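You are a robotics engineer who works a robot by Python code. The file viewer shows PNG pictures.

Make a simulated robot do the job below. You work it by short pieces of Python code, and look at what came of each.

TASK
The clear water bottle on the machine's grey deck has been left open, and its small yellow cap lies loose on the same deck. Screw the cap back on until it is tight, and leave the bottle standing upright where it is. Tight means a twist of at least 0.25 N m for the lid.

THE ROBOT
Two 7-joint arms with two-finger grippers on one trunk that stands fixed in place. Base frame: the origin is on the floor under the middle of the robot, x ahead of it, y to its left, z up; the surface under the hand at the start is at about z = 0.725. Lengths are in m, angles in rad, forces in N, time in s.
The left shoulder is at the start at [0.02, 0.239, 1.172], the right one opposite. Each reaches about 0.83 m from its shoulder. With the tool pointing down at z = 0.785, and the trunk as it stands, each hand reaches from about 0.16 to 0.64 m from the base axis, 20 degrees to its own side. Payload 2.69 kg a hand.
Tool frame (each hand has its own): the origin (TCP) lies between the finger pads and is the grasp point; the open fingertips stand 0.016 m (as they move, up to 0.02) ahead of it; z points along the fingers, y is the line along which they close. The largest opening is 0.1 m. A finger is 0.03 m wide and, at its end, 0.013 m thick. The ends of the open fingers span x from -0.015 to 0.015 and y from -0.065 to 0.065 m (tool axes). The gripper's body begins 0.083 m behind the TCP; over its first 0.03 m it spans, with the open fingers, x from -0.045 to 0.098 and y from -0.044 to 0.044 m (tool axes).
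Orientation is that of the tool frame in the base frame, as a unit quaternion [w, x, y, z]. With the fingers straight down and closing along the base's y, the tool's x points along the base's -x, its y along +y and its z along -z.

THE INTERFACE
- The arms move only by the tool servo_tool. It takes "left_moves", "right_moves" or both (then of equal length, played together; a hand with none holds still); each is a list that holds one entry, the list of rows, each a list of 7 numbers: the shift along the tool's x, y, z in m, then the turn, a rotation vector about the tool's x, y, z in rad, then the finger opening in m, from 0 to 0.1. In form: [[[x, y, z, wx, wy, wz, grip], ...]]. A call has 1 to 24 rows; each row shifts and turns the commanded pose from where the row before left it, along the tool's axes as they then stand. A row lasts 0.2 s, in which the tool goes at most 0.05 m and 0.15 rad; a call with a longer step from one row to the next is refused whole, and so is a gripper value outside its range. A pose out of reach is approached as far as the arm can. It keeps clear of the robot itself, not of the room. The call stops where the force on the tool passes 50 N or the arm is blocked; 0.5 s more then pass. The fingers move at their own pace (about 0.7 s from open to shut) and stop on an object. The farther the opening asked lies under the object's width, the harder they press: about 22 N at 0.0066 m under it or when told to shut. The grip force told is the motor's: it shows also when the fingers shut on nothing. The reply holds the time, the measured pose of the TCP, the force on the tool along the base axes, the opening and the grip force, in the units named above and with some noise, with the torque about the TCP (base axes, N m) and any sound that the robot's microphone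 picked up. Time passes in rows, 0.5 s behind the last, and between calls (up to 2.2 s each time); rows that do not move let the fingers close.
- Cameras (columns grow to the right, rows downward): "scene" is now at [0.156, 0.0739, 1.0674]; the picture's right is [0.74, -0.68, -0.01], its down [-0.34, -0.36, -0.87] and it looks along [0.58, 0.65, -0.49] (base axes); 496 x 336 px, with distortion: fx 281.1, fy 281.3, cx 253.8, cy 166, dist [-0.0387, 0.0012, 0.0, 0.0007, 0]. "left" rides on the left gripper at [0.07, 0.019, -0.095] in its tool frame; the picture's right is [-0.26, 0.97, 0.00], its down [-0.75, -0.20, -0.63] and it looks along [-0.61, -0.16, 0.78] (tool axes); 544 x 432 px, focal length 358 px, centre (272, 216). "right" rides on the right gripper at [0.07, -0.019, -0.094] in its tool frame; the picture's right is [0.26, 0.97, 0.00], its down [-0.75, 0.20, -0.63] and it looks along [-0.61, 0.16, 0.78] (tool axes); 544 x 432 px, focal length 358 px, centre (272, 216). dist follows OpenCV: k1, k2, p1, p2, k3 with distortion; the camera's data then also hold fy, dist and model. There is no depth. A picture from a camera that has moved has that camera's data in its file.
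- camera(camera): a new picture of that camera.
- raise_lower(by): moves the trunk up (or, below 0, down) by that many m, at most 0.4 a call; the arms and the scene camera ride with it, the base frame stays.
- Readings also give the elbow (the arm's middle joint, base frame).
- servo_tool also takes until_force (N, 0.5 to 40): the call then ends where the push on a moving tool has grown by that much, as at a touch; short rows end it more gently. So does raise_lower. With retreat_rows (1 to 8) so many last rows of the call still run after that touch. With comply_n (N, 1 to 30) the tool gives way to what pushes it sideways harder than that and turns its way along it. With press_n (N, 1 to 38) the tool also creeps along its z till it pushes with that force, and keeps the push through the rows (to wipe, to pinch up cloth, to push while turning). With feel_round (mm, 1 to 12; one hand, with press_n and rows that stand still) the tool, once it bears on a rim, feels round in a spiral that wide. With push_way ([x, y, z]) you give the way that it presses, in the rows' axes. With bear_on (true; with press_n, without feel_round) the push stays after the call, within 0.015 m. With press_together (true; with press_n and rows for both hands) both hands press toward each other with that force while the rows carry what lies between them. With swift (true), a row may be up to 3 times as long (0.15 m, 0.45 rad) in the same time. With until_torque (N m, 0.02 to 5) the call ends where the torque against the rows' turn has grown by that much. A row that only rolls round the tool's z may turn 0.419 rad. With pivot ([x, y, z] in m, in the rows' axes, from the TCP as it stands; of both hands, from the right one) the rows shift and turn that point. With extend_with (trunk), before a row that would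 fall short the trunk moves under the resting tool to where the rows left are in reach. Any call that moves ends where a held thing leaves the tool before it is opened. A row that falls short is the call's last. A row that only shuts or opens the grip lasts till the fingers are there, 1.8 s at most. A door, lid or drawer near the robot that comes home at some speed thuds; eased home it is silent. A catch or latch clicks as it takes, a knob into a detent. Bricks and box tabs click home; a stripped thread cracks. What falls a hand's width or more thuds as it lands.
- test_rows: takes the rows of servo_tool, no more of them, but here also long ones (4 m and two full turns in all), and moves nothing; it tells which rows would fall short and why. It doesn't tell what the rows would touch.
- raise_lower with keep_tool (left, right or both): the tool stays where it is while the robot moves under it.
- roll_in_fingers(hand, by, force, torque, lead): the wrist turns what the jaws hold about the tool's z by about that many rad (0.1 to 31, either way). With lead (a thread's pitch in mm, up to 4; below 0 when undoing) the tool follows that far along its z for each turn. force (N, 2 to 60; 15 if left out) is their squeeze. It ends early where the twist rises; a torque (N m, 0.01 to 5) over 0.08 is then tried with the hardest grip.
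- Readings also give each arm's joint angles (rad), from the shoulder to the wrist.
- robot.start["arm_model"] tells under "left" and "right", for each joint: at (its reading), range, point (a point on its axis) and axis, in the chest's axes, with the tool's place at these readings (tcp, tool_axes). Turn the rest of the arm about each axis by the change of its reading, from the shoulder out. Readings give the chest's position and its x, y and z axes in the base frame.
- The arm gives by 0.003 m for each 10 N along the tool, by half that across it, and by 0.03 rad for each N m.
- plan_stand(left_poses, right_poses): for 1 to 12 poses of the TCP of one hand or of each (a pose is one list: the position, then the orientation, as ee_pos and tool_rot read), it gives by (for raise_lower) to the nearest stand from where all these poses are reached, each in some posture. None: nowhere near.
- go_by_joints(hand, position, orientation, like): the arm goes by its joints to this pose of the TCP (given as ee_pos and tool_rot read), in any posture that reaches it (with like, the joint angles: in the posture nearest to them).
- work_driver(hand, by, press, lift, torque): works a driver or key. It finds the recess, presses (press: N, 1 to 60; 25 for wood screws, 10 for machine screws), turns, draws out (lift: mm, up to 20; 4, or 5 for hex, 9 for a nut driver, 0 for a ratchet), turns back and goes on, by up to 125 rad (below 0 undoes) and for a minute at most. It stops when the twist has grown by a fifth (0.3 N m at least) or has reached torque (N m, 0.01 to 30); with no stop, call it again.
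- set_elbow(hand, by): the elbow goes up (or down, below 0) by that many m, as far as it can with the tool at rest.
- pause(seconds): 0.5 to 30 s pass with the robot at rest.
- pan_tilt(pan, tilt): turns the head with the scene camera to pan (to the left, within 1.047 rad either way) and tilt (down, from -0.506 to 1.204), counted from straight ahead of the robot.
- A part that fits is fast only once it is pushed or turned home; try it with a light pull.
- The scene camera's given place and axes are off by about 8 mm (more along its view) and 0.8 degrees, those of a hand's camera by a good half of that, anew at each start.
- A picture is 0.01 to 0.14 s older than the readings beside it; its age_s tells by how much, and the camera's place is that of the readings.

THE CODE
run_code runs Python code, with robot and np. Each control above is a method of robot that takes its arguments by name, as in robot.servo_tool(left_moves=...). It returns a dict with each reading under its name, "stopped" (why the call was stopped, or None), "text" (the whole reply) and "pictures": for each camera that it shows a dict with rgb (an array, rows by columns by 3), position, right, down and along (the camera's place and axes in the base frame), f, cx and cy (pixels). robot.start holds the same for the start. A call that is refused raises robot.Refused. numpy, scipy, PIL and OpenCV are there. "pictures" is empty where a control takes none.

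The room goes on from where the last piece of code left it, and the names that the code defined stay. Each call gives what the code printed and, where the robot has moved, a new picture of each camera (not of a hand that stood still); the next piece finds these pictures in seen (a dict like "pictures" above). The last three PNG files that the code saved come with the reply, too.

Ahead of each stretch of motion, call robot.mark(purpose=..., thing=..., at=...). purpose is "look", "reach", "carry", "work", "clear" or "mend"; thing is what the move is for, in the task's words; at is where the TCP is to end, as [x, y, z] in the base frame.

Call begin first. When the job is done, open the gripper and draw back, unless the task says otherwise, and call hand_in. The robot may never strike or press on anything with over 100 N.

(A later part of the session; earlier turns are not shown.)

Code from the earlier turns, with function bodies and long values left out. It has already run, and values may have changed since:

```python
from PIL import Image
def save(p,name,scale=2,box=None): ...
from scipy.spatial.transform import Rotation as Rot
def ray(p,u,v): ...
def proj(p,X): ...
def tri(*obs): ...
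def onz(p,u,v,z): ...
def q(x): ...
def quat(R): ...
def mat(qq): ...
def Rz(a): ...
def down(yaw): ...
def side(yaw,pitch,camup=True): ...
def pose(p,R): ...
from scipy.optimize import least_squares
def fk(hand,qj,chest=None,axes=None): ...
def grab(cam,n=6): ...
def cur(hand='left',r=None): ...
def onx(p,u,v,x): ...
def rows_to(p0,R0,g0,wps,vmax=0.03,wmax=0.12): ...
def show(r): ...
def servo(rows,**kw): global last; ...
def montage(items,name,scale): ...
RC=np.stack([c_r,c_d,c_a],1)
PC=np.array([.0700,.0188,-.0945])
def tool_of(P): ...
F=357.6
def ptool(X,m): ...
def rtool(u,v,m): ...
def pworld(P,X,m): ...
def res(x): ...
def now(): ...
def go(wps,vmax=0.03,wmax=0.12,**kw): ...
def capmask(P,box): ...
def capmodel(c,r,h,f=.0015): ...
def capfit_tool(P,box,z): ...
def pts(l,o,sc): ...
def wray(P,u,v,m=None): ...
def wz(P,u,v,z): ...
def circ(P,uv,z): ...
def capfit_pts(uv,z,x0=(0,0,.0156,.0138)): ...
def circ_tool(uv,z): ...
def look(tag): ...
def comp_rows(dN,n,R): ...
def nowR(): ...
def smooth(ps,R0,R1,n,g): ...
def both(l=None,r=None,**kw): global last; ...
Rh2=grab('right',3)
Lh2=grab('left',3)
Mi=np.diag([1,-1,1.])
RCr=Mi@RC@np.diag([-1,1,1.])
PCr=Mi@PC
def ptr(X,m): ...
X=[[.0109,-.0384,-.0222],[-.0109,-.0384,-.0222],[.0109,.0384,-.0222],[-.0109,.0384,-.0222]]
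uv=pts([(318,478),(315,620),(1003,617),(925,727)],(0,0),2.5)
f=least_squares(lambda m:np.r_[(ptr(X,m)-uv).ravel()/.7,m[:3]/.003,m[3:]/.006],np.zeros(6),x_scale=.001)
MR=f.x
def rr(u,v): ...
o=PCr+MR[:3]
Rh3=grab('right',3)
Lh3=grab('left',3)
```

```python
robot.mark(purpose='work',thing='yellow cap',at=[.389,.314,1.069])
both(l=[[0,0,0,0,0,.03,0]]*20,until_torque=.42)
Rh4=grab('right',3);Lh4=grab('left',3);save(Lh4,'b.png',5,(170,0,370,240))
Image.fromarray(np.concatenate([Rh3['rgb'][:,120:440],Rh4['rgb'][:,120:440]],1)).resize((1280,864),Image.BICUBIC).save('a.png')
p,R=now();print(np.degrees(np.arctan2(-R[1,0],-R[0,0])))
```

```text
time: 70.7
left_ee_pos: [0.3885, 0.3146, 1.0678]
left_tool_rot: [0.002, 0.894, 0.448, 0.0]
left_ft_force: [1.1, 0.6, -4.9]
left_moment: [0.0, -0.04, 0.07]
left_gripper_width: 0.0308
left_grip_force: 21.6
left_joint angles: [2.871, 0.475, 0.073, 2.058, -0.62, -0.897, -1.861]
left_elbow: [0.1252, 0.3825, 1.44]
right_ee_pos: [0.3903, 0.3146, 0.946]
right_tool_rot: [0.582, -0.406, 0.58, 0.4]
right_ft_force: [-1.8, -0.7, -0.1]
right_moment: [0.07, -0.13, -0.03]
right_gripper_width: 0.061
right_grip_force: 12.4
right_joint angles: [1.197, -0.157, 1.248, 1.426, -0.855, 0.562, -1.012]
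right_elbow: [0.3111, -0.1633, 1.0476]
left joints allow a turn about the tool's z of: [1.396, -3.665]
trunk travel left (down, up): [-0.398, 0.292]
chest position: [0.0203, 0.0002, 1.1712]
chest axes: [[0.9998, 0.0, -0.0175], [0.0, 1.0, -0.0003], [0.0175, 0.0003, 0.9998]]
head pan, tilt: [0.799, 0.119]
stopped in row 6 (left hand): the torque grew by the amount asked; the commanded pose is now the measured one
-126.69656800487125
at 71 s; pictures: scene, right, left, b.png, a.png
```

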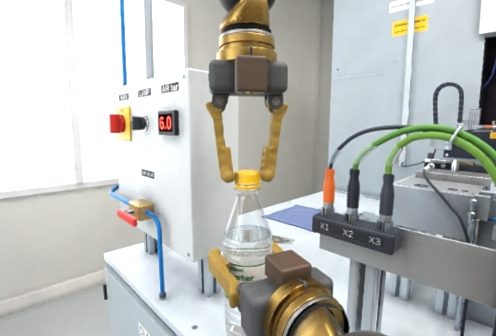

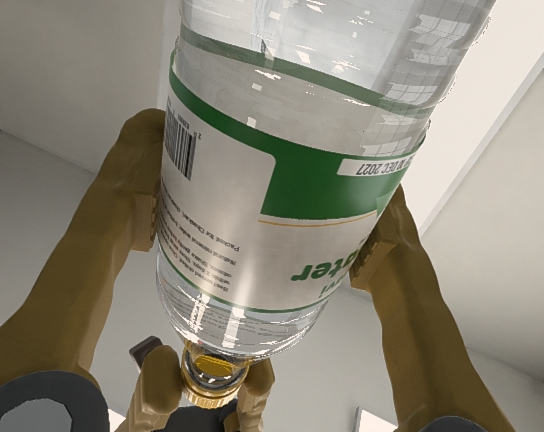

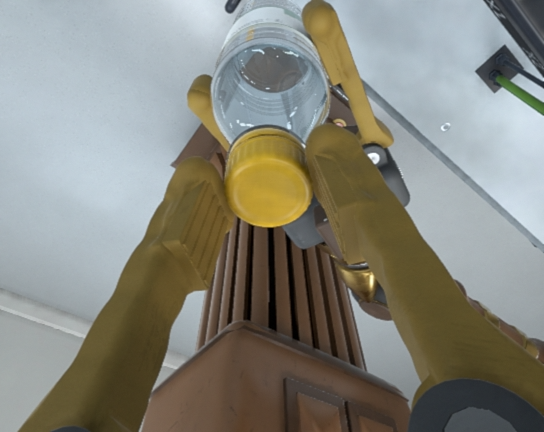

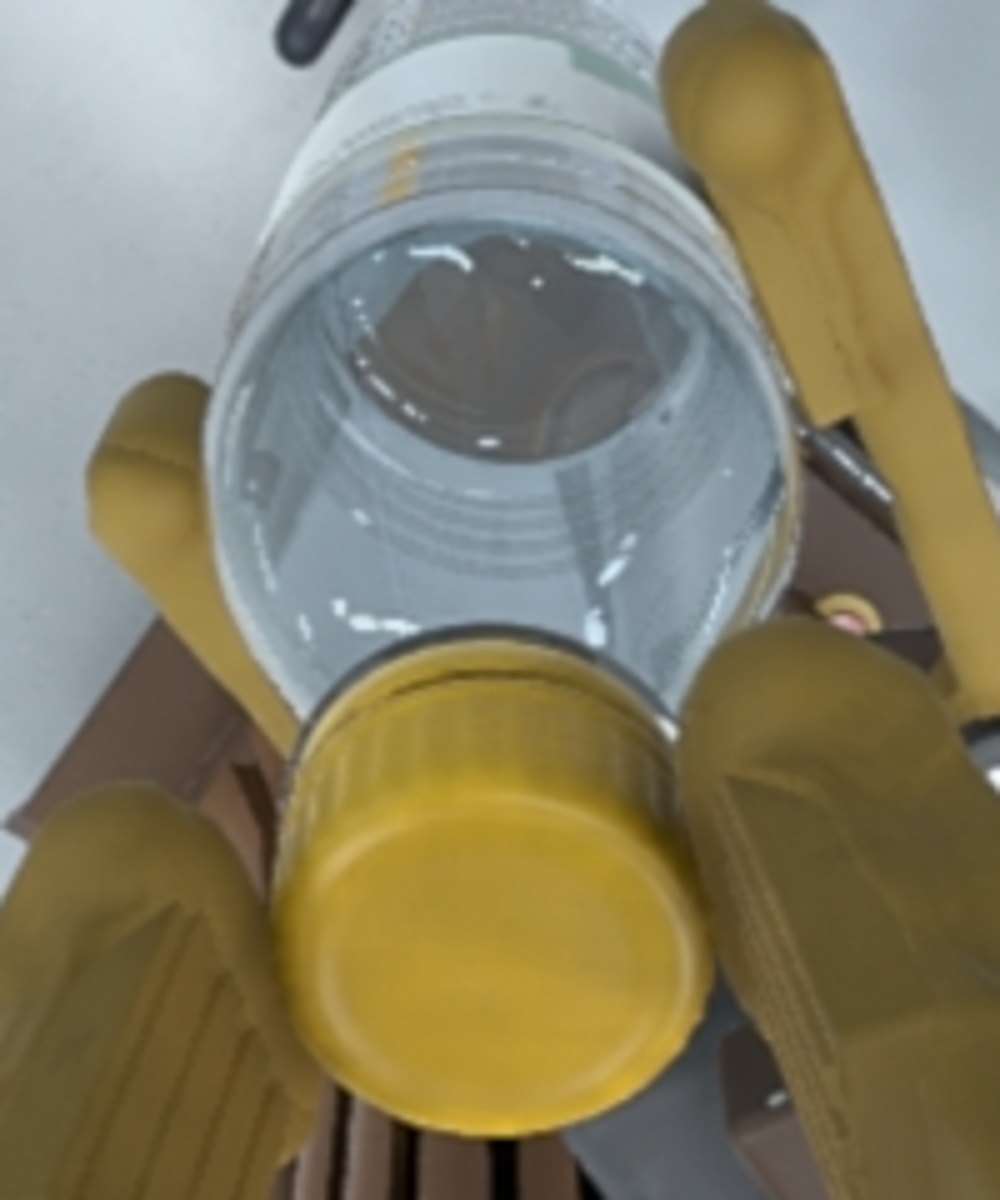

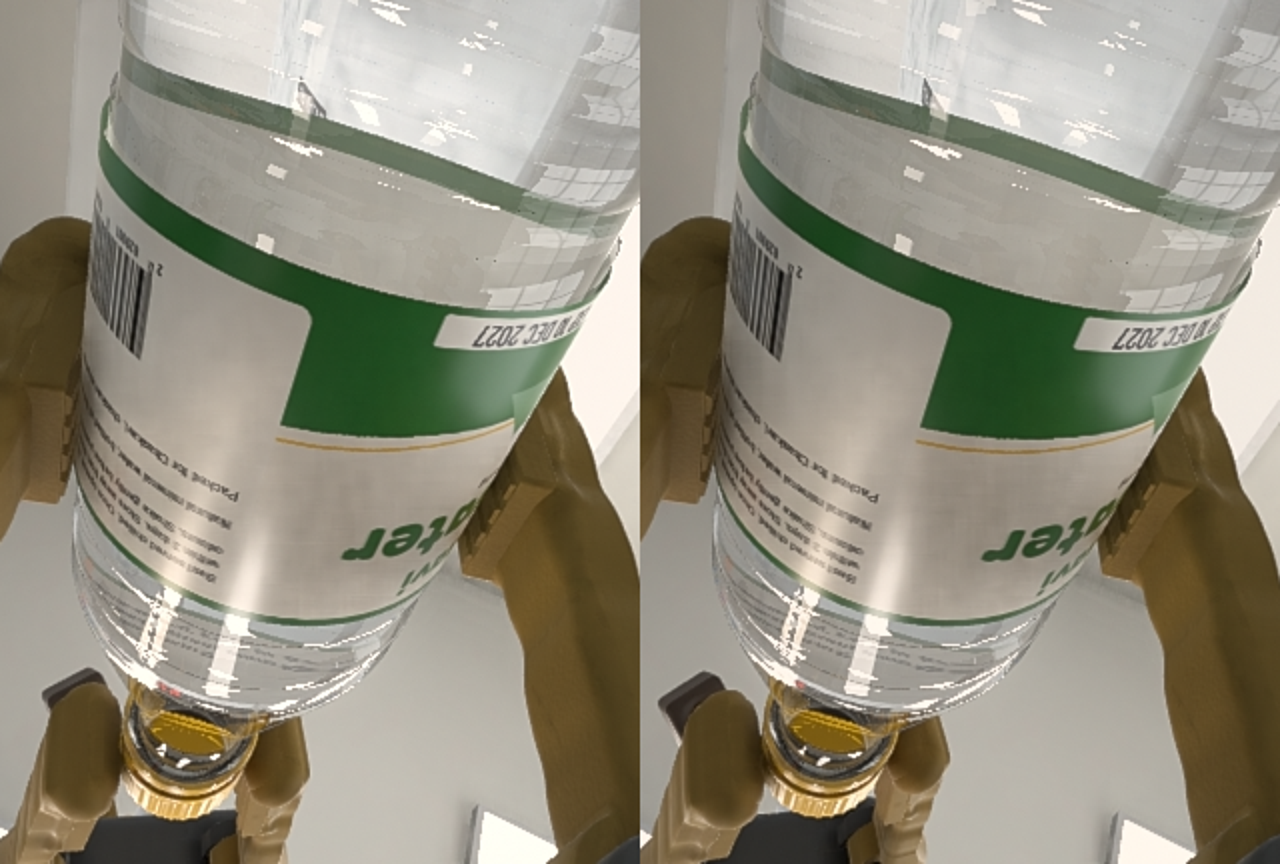

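```python
pr,Rr=nowR()
robot.mark(purpose='clear',thing='water bottle',at=[float(v) for v in pr-.12*Rr[:,2]])
r=both(r=[[0,0,0,0,0,0,.09],[0,0,-.012,0,0,0,.1],[0,0,-.028,0,0,0,.1],[0,0,-.035,0,0,0,.1],[0,0,-.03,0,0,0,.1],[0,0,-.015,0,0,0,.1]])
assert r['stopped'] is None and r['left_ft_force'][2]<-2.5
p,R=now();T=np.array([.5562,.3108,.9506])
robot.mark(purpose='carry',thing='water bottle',at=[float(v) for v in T])
lrows,LP=smooth([p,[.44,.36,1.055],[.50,.372,1.025],[.548,.35,.995],T+[.001,.007,.023],T+[0,0,.007]],R,down(-126.7),18,0)
servo(lrows);look('ret')
```

```text
time: 72.6
left_ee_pos: [0.3878, 0.3137, 1.0667]
left_tool_rot: [0.001, 0.894, 0.448, -0.001]
left_ft_force: [0.3, 0.6, -4.3]
left_moment: [0.04, 0.02, -0.01]
left_gripper_width: 0.0308
left_grip_force: 22.1
left_joint angles: [2.873, 0.475, 0.073, 2.059, -0.62, -0.899, -1.862]
left_elbow: [0.1252, 0.3825, 1.44]
right_ee_pos: [0.3486, 0.2023, 0.9469]
right_tool_rot: [0.581, -0.407, 0.582, 0.398]
right_ft_force: [-0.2, -0.8, -0.5]
right_moment: [0.02, -0.01, 0.02]
right_gripper_width: 0.0998
right_grip_force: 0.1
right_joint angles: [1.241, 0.162, 1.159, 1.904, -0.834, 0.731, -1.133]
right_elbow: [0.3203, -0.2644, 1.0558]
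right joints allow a turn about the tool's z of: [5.411, -2.618]
trunk travel left (down, up): [-0.398, 0.292]
chest position: [0.0202, 0.0001, 1.1711]
chest axes: [[0.9998, 0.0, -0.0175], [0.0, 1.0, -0.0002], [0.0175, 0.0002, 0.9998]]
head pan, tilt: [0.799, 0.119]
{'time': 76.8, 'stopped': None, 'left_ee_pos': [0.5542, 0.3116, 0.9566], 'left_tool_rot': [0.0, 0.894, 0.447, -0.001], 'left_ft_force': [-0.1, 0.3, -3.6], 'left_moment': [0.02, 0.0, 0.0], 'left_gripper_width': 0.0308, 'left_grip_force': 21.9, 'left_joint angles': [2.203, 0.37, 0.264, 1.361, -0.548, -0.92, -2.007], 'left_elbow': [0.2834, 0.3481, 1.326], 'chest position': [0.0205, 0.0001, 1.1711]}
["left joints allow a turn about the tool's z of: [1.222, -5.76]"]
tool [0.5562 0.311  0.9585] yaw -126.8 z axis [-1.5e-03  6.0e-04 -1.0e+00]
at 77 s; pictures: scene, right, left, b.png, c.png
```

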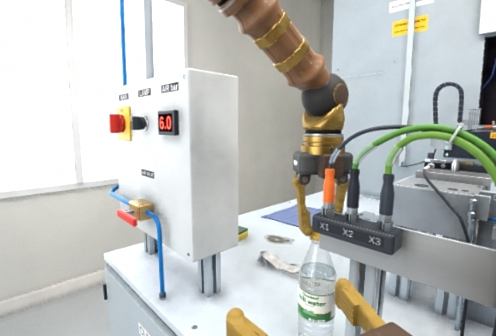

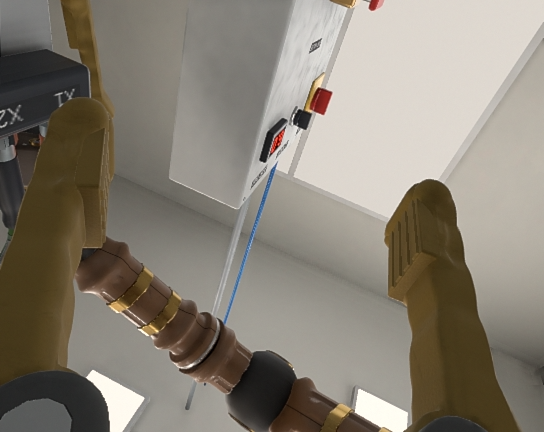

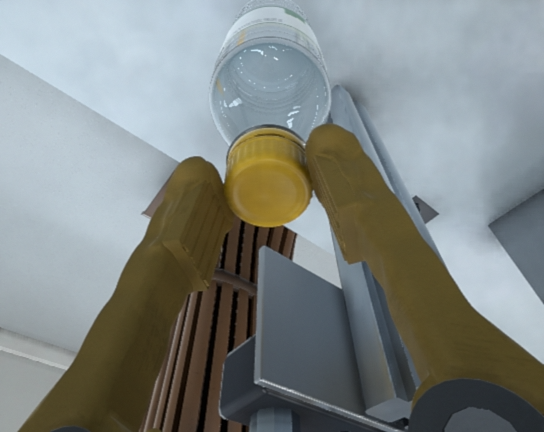

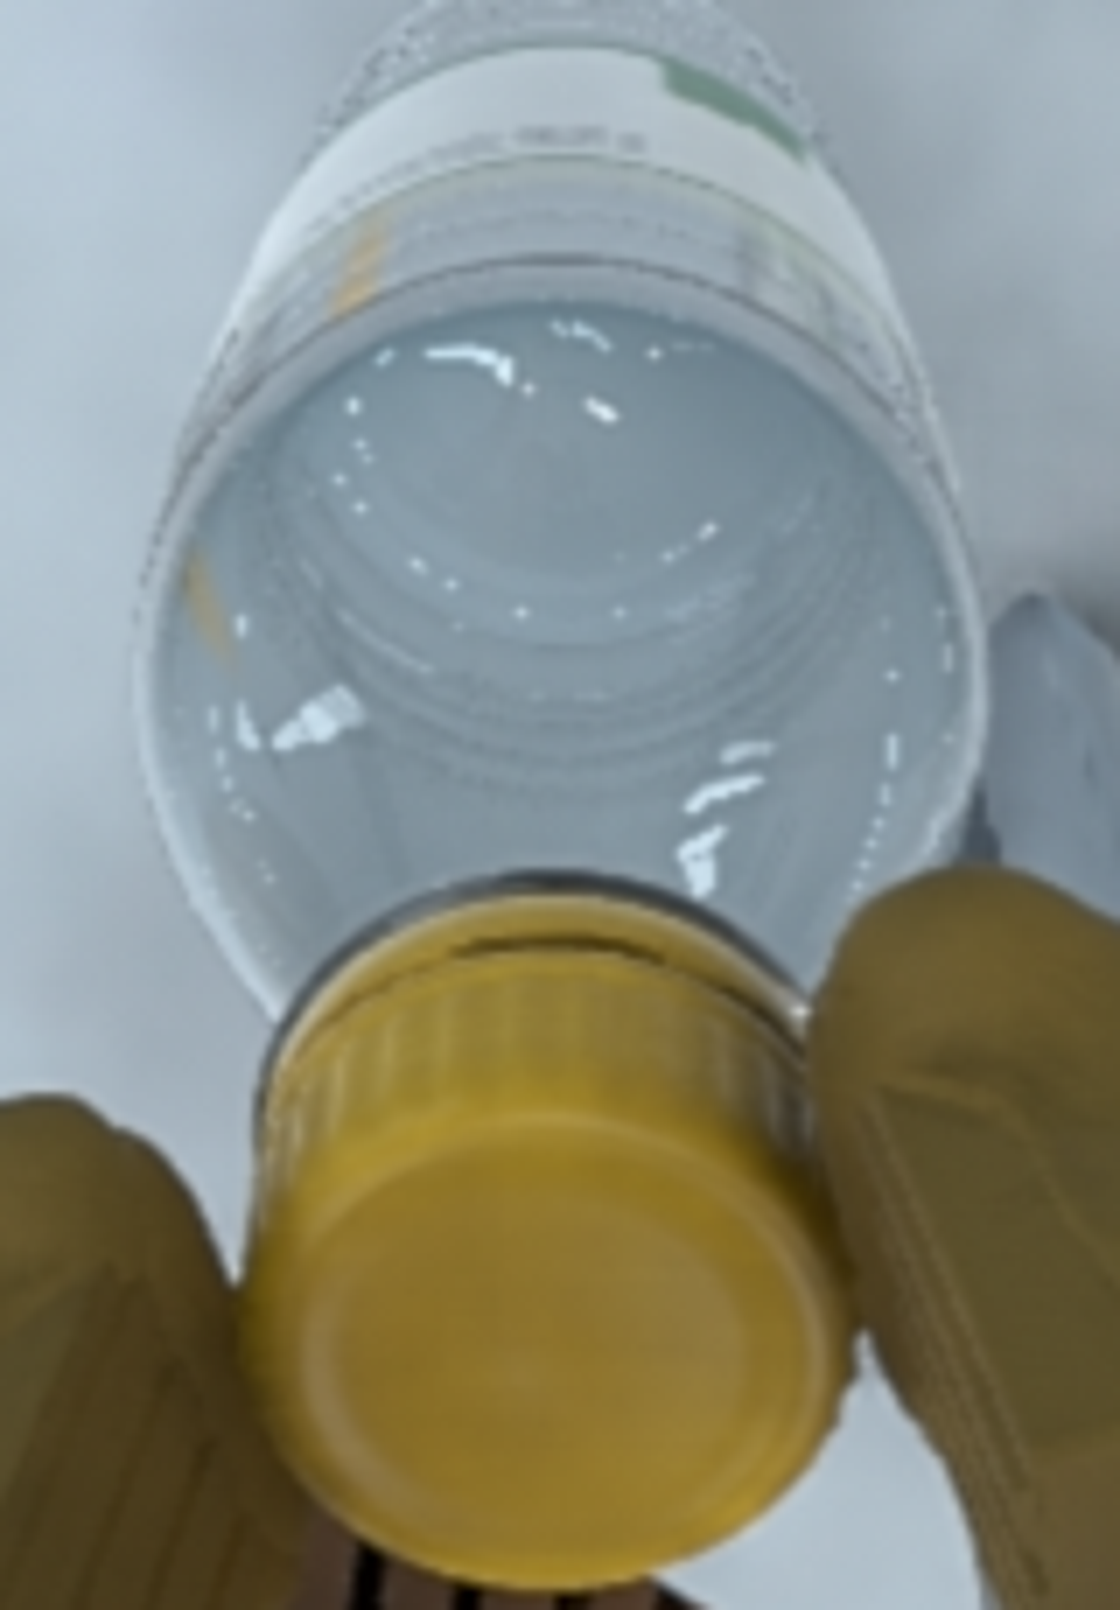

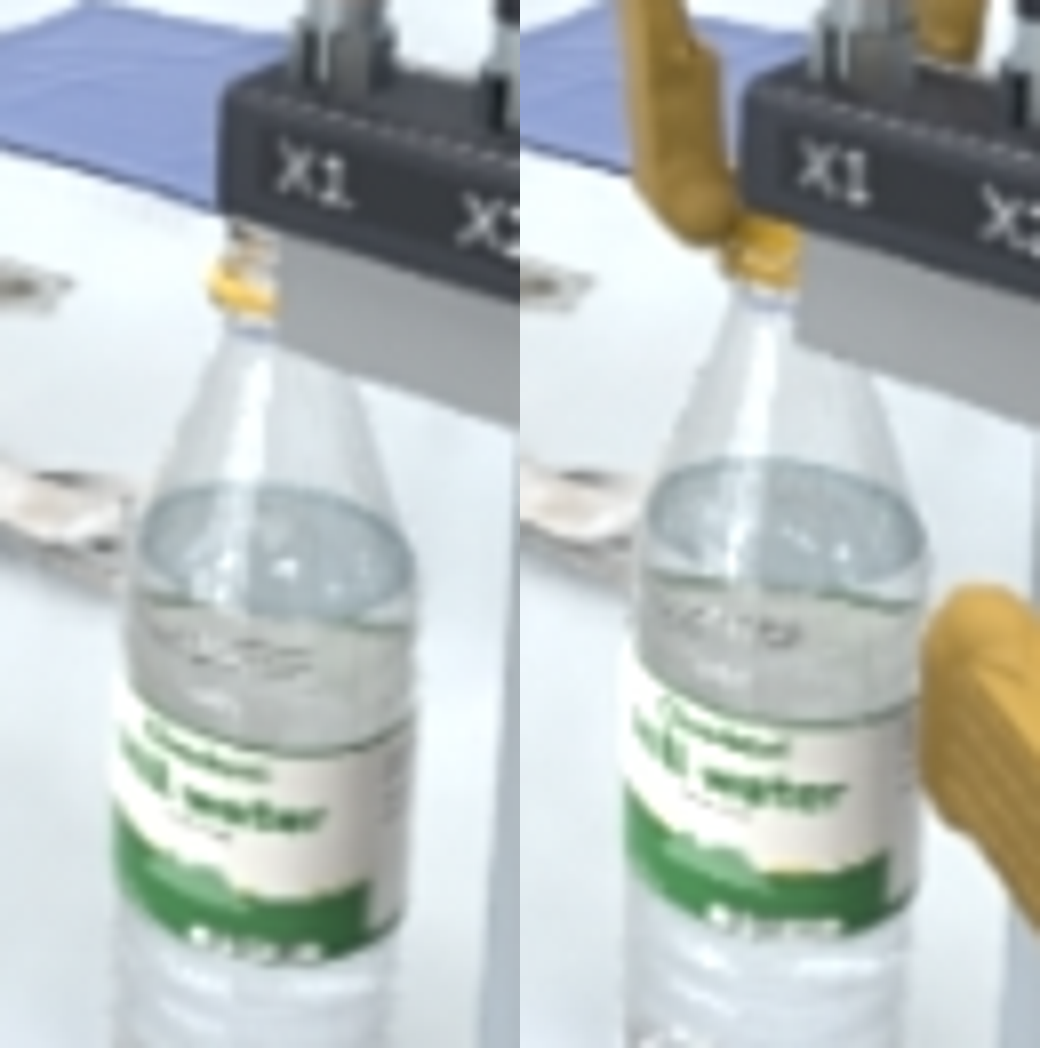

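```python
r=servo([[0,.0004,.002,0,0,0,0]]*2+[[0,0,.001,0,0,0,0]]*10,until_force=4.5)
if r['stopped'] and r['left_ee_pos'][2]<.953:
    robot.mark(purpose='clear',thing='water bottle',at=[.545,.35,1.08])
    p,R=now()
    rows,_=smooth([p,p+[0,0,.03],p+[0,.004,.065],[.545,.35,1.08]],R,R,8,.052)
    servo([[0,0,0,0,0,0,.052]]+rows)
look('end')
```

```text
{'time': 79.0, 'stopped': "stopped in row 9 (left hand): the force on the tool changed by as much as was asked; the commanded pose now lies on the row's line, as far along as the tool got", 'left_ee_pos': [0.5548, 0.3119, 0.9493], 'left_tool_rot': [0.0, 0.894, 0.447, -0.001], 'left_ft_force': [-1.2, -0.1, -2.5], 'left_moment': [-0.01, 0.02, -0.01], 'left_gripper_width': 0.0308, 'left_grip_force': 21.7, 'left_joint angles': [2.185, 0.368, 0.265, 1.353, -0.548, -0.909, -2.009], 'left_elbow': [0.2849, 0.3486, 1.3233], 'chest position': [0.0203, -0.0, 1.1711]}
["left joints allow a turn about the tool's z of: [1.222, -5.76]", "stopped in row 9 (left hand): the force on the tool changed by as much as was asked; the commanded pose now lies on the row's line, as far along as the tool got"]
{'time': 81.6, 'stopped': None, 'left_ee_pos': [0.5426, 0.3513, 1.0771], 'left_tool_rot': [0.0, 0.894, 0.447, -0.002], 'left_ft_force': [-0.2, 0.4, 1.4], 'left_moment': [-0.01, 0.0, 0.01], 'left_gripper_width': 0.052, 'left_grip_force': 0.1, 'left_joint angles': [2.429, 0.443, 0.251, 1.314, -0.534, -1.187, -2.098], 'left_elbow': [0.2352, 0.37, 1.3788], 'chest position': [0.0202, -0.0001, 1.1711]}
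["left joints allow a turn about the tool's z of: [1.047, -5.934]"]
tool [0.5452 0.3514 1.0788] yaw -126.8 z axis [ 8.e-04 -4.e-03 -1.e+00]
at 82 s; pictures: scene, left, b.png, c.png
```

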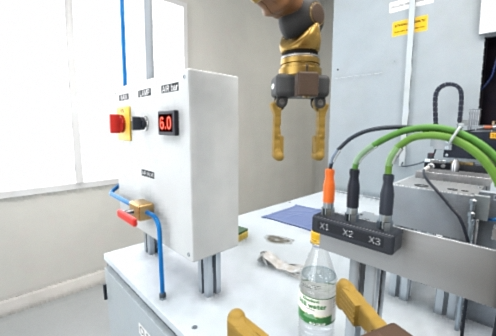

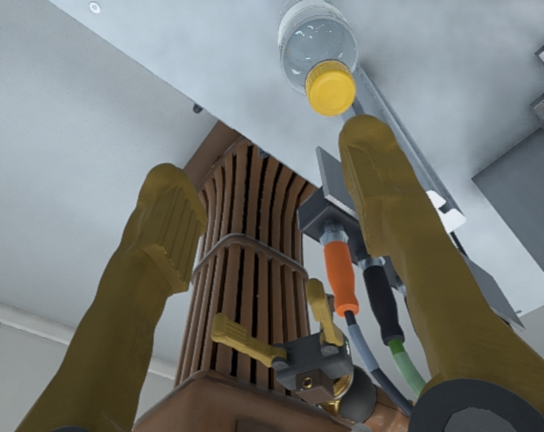

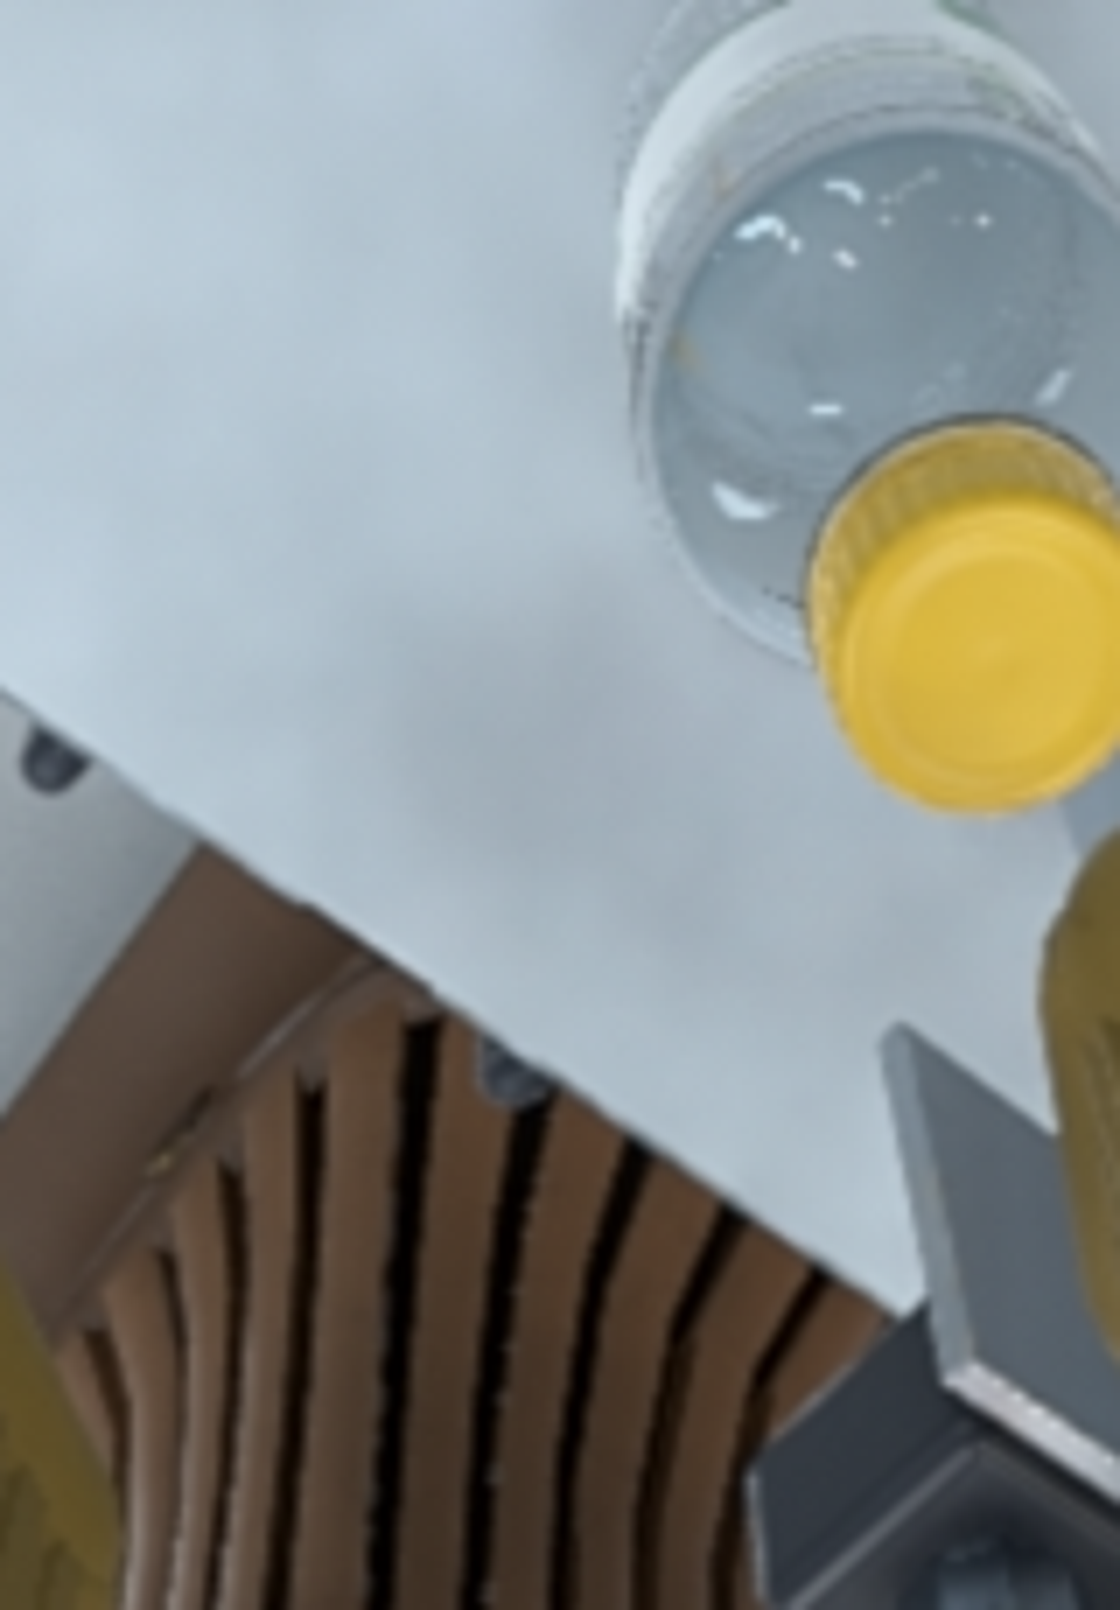

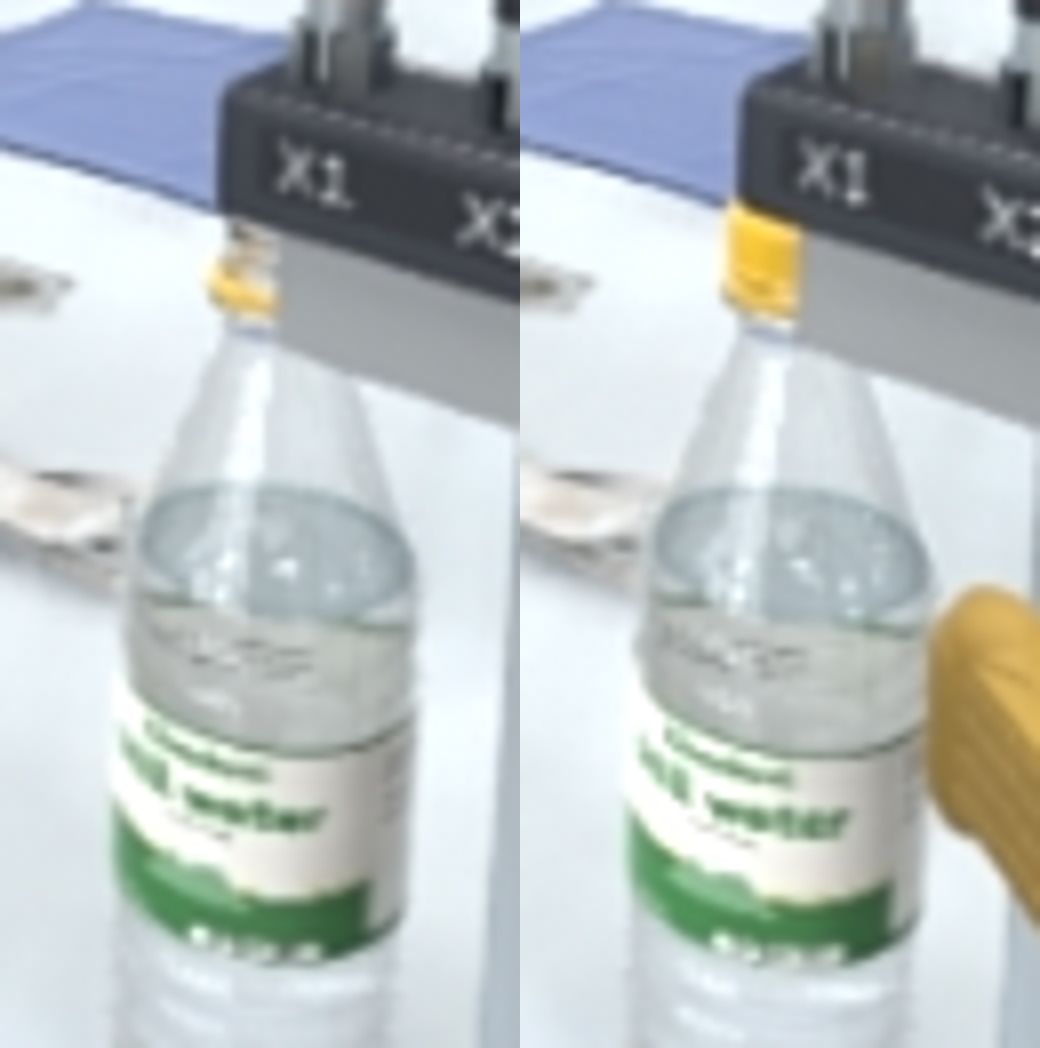

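Request:
hand_in()

```text
Handed in.
```

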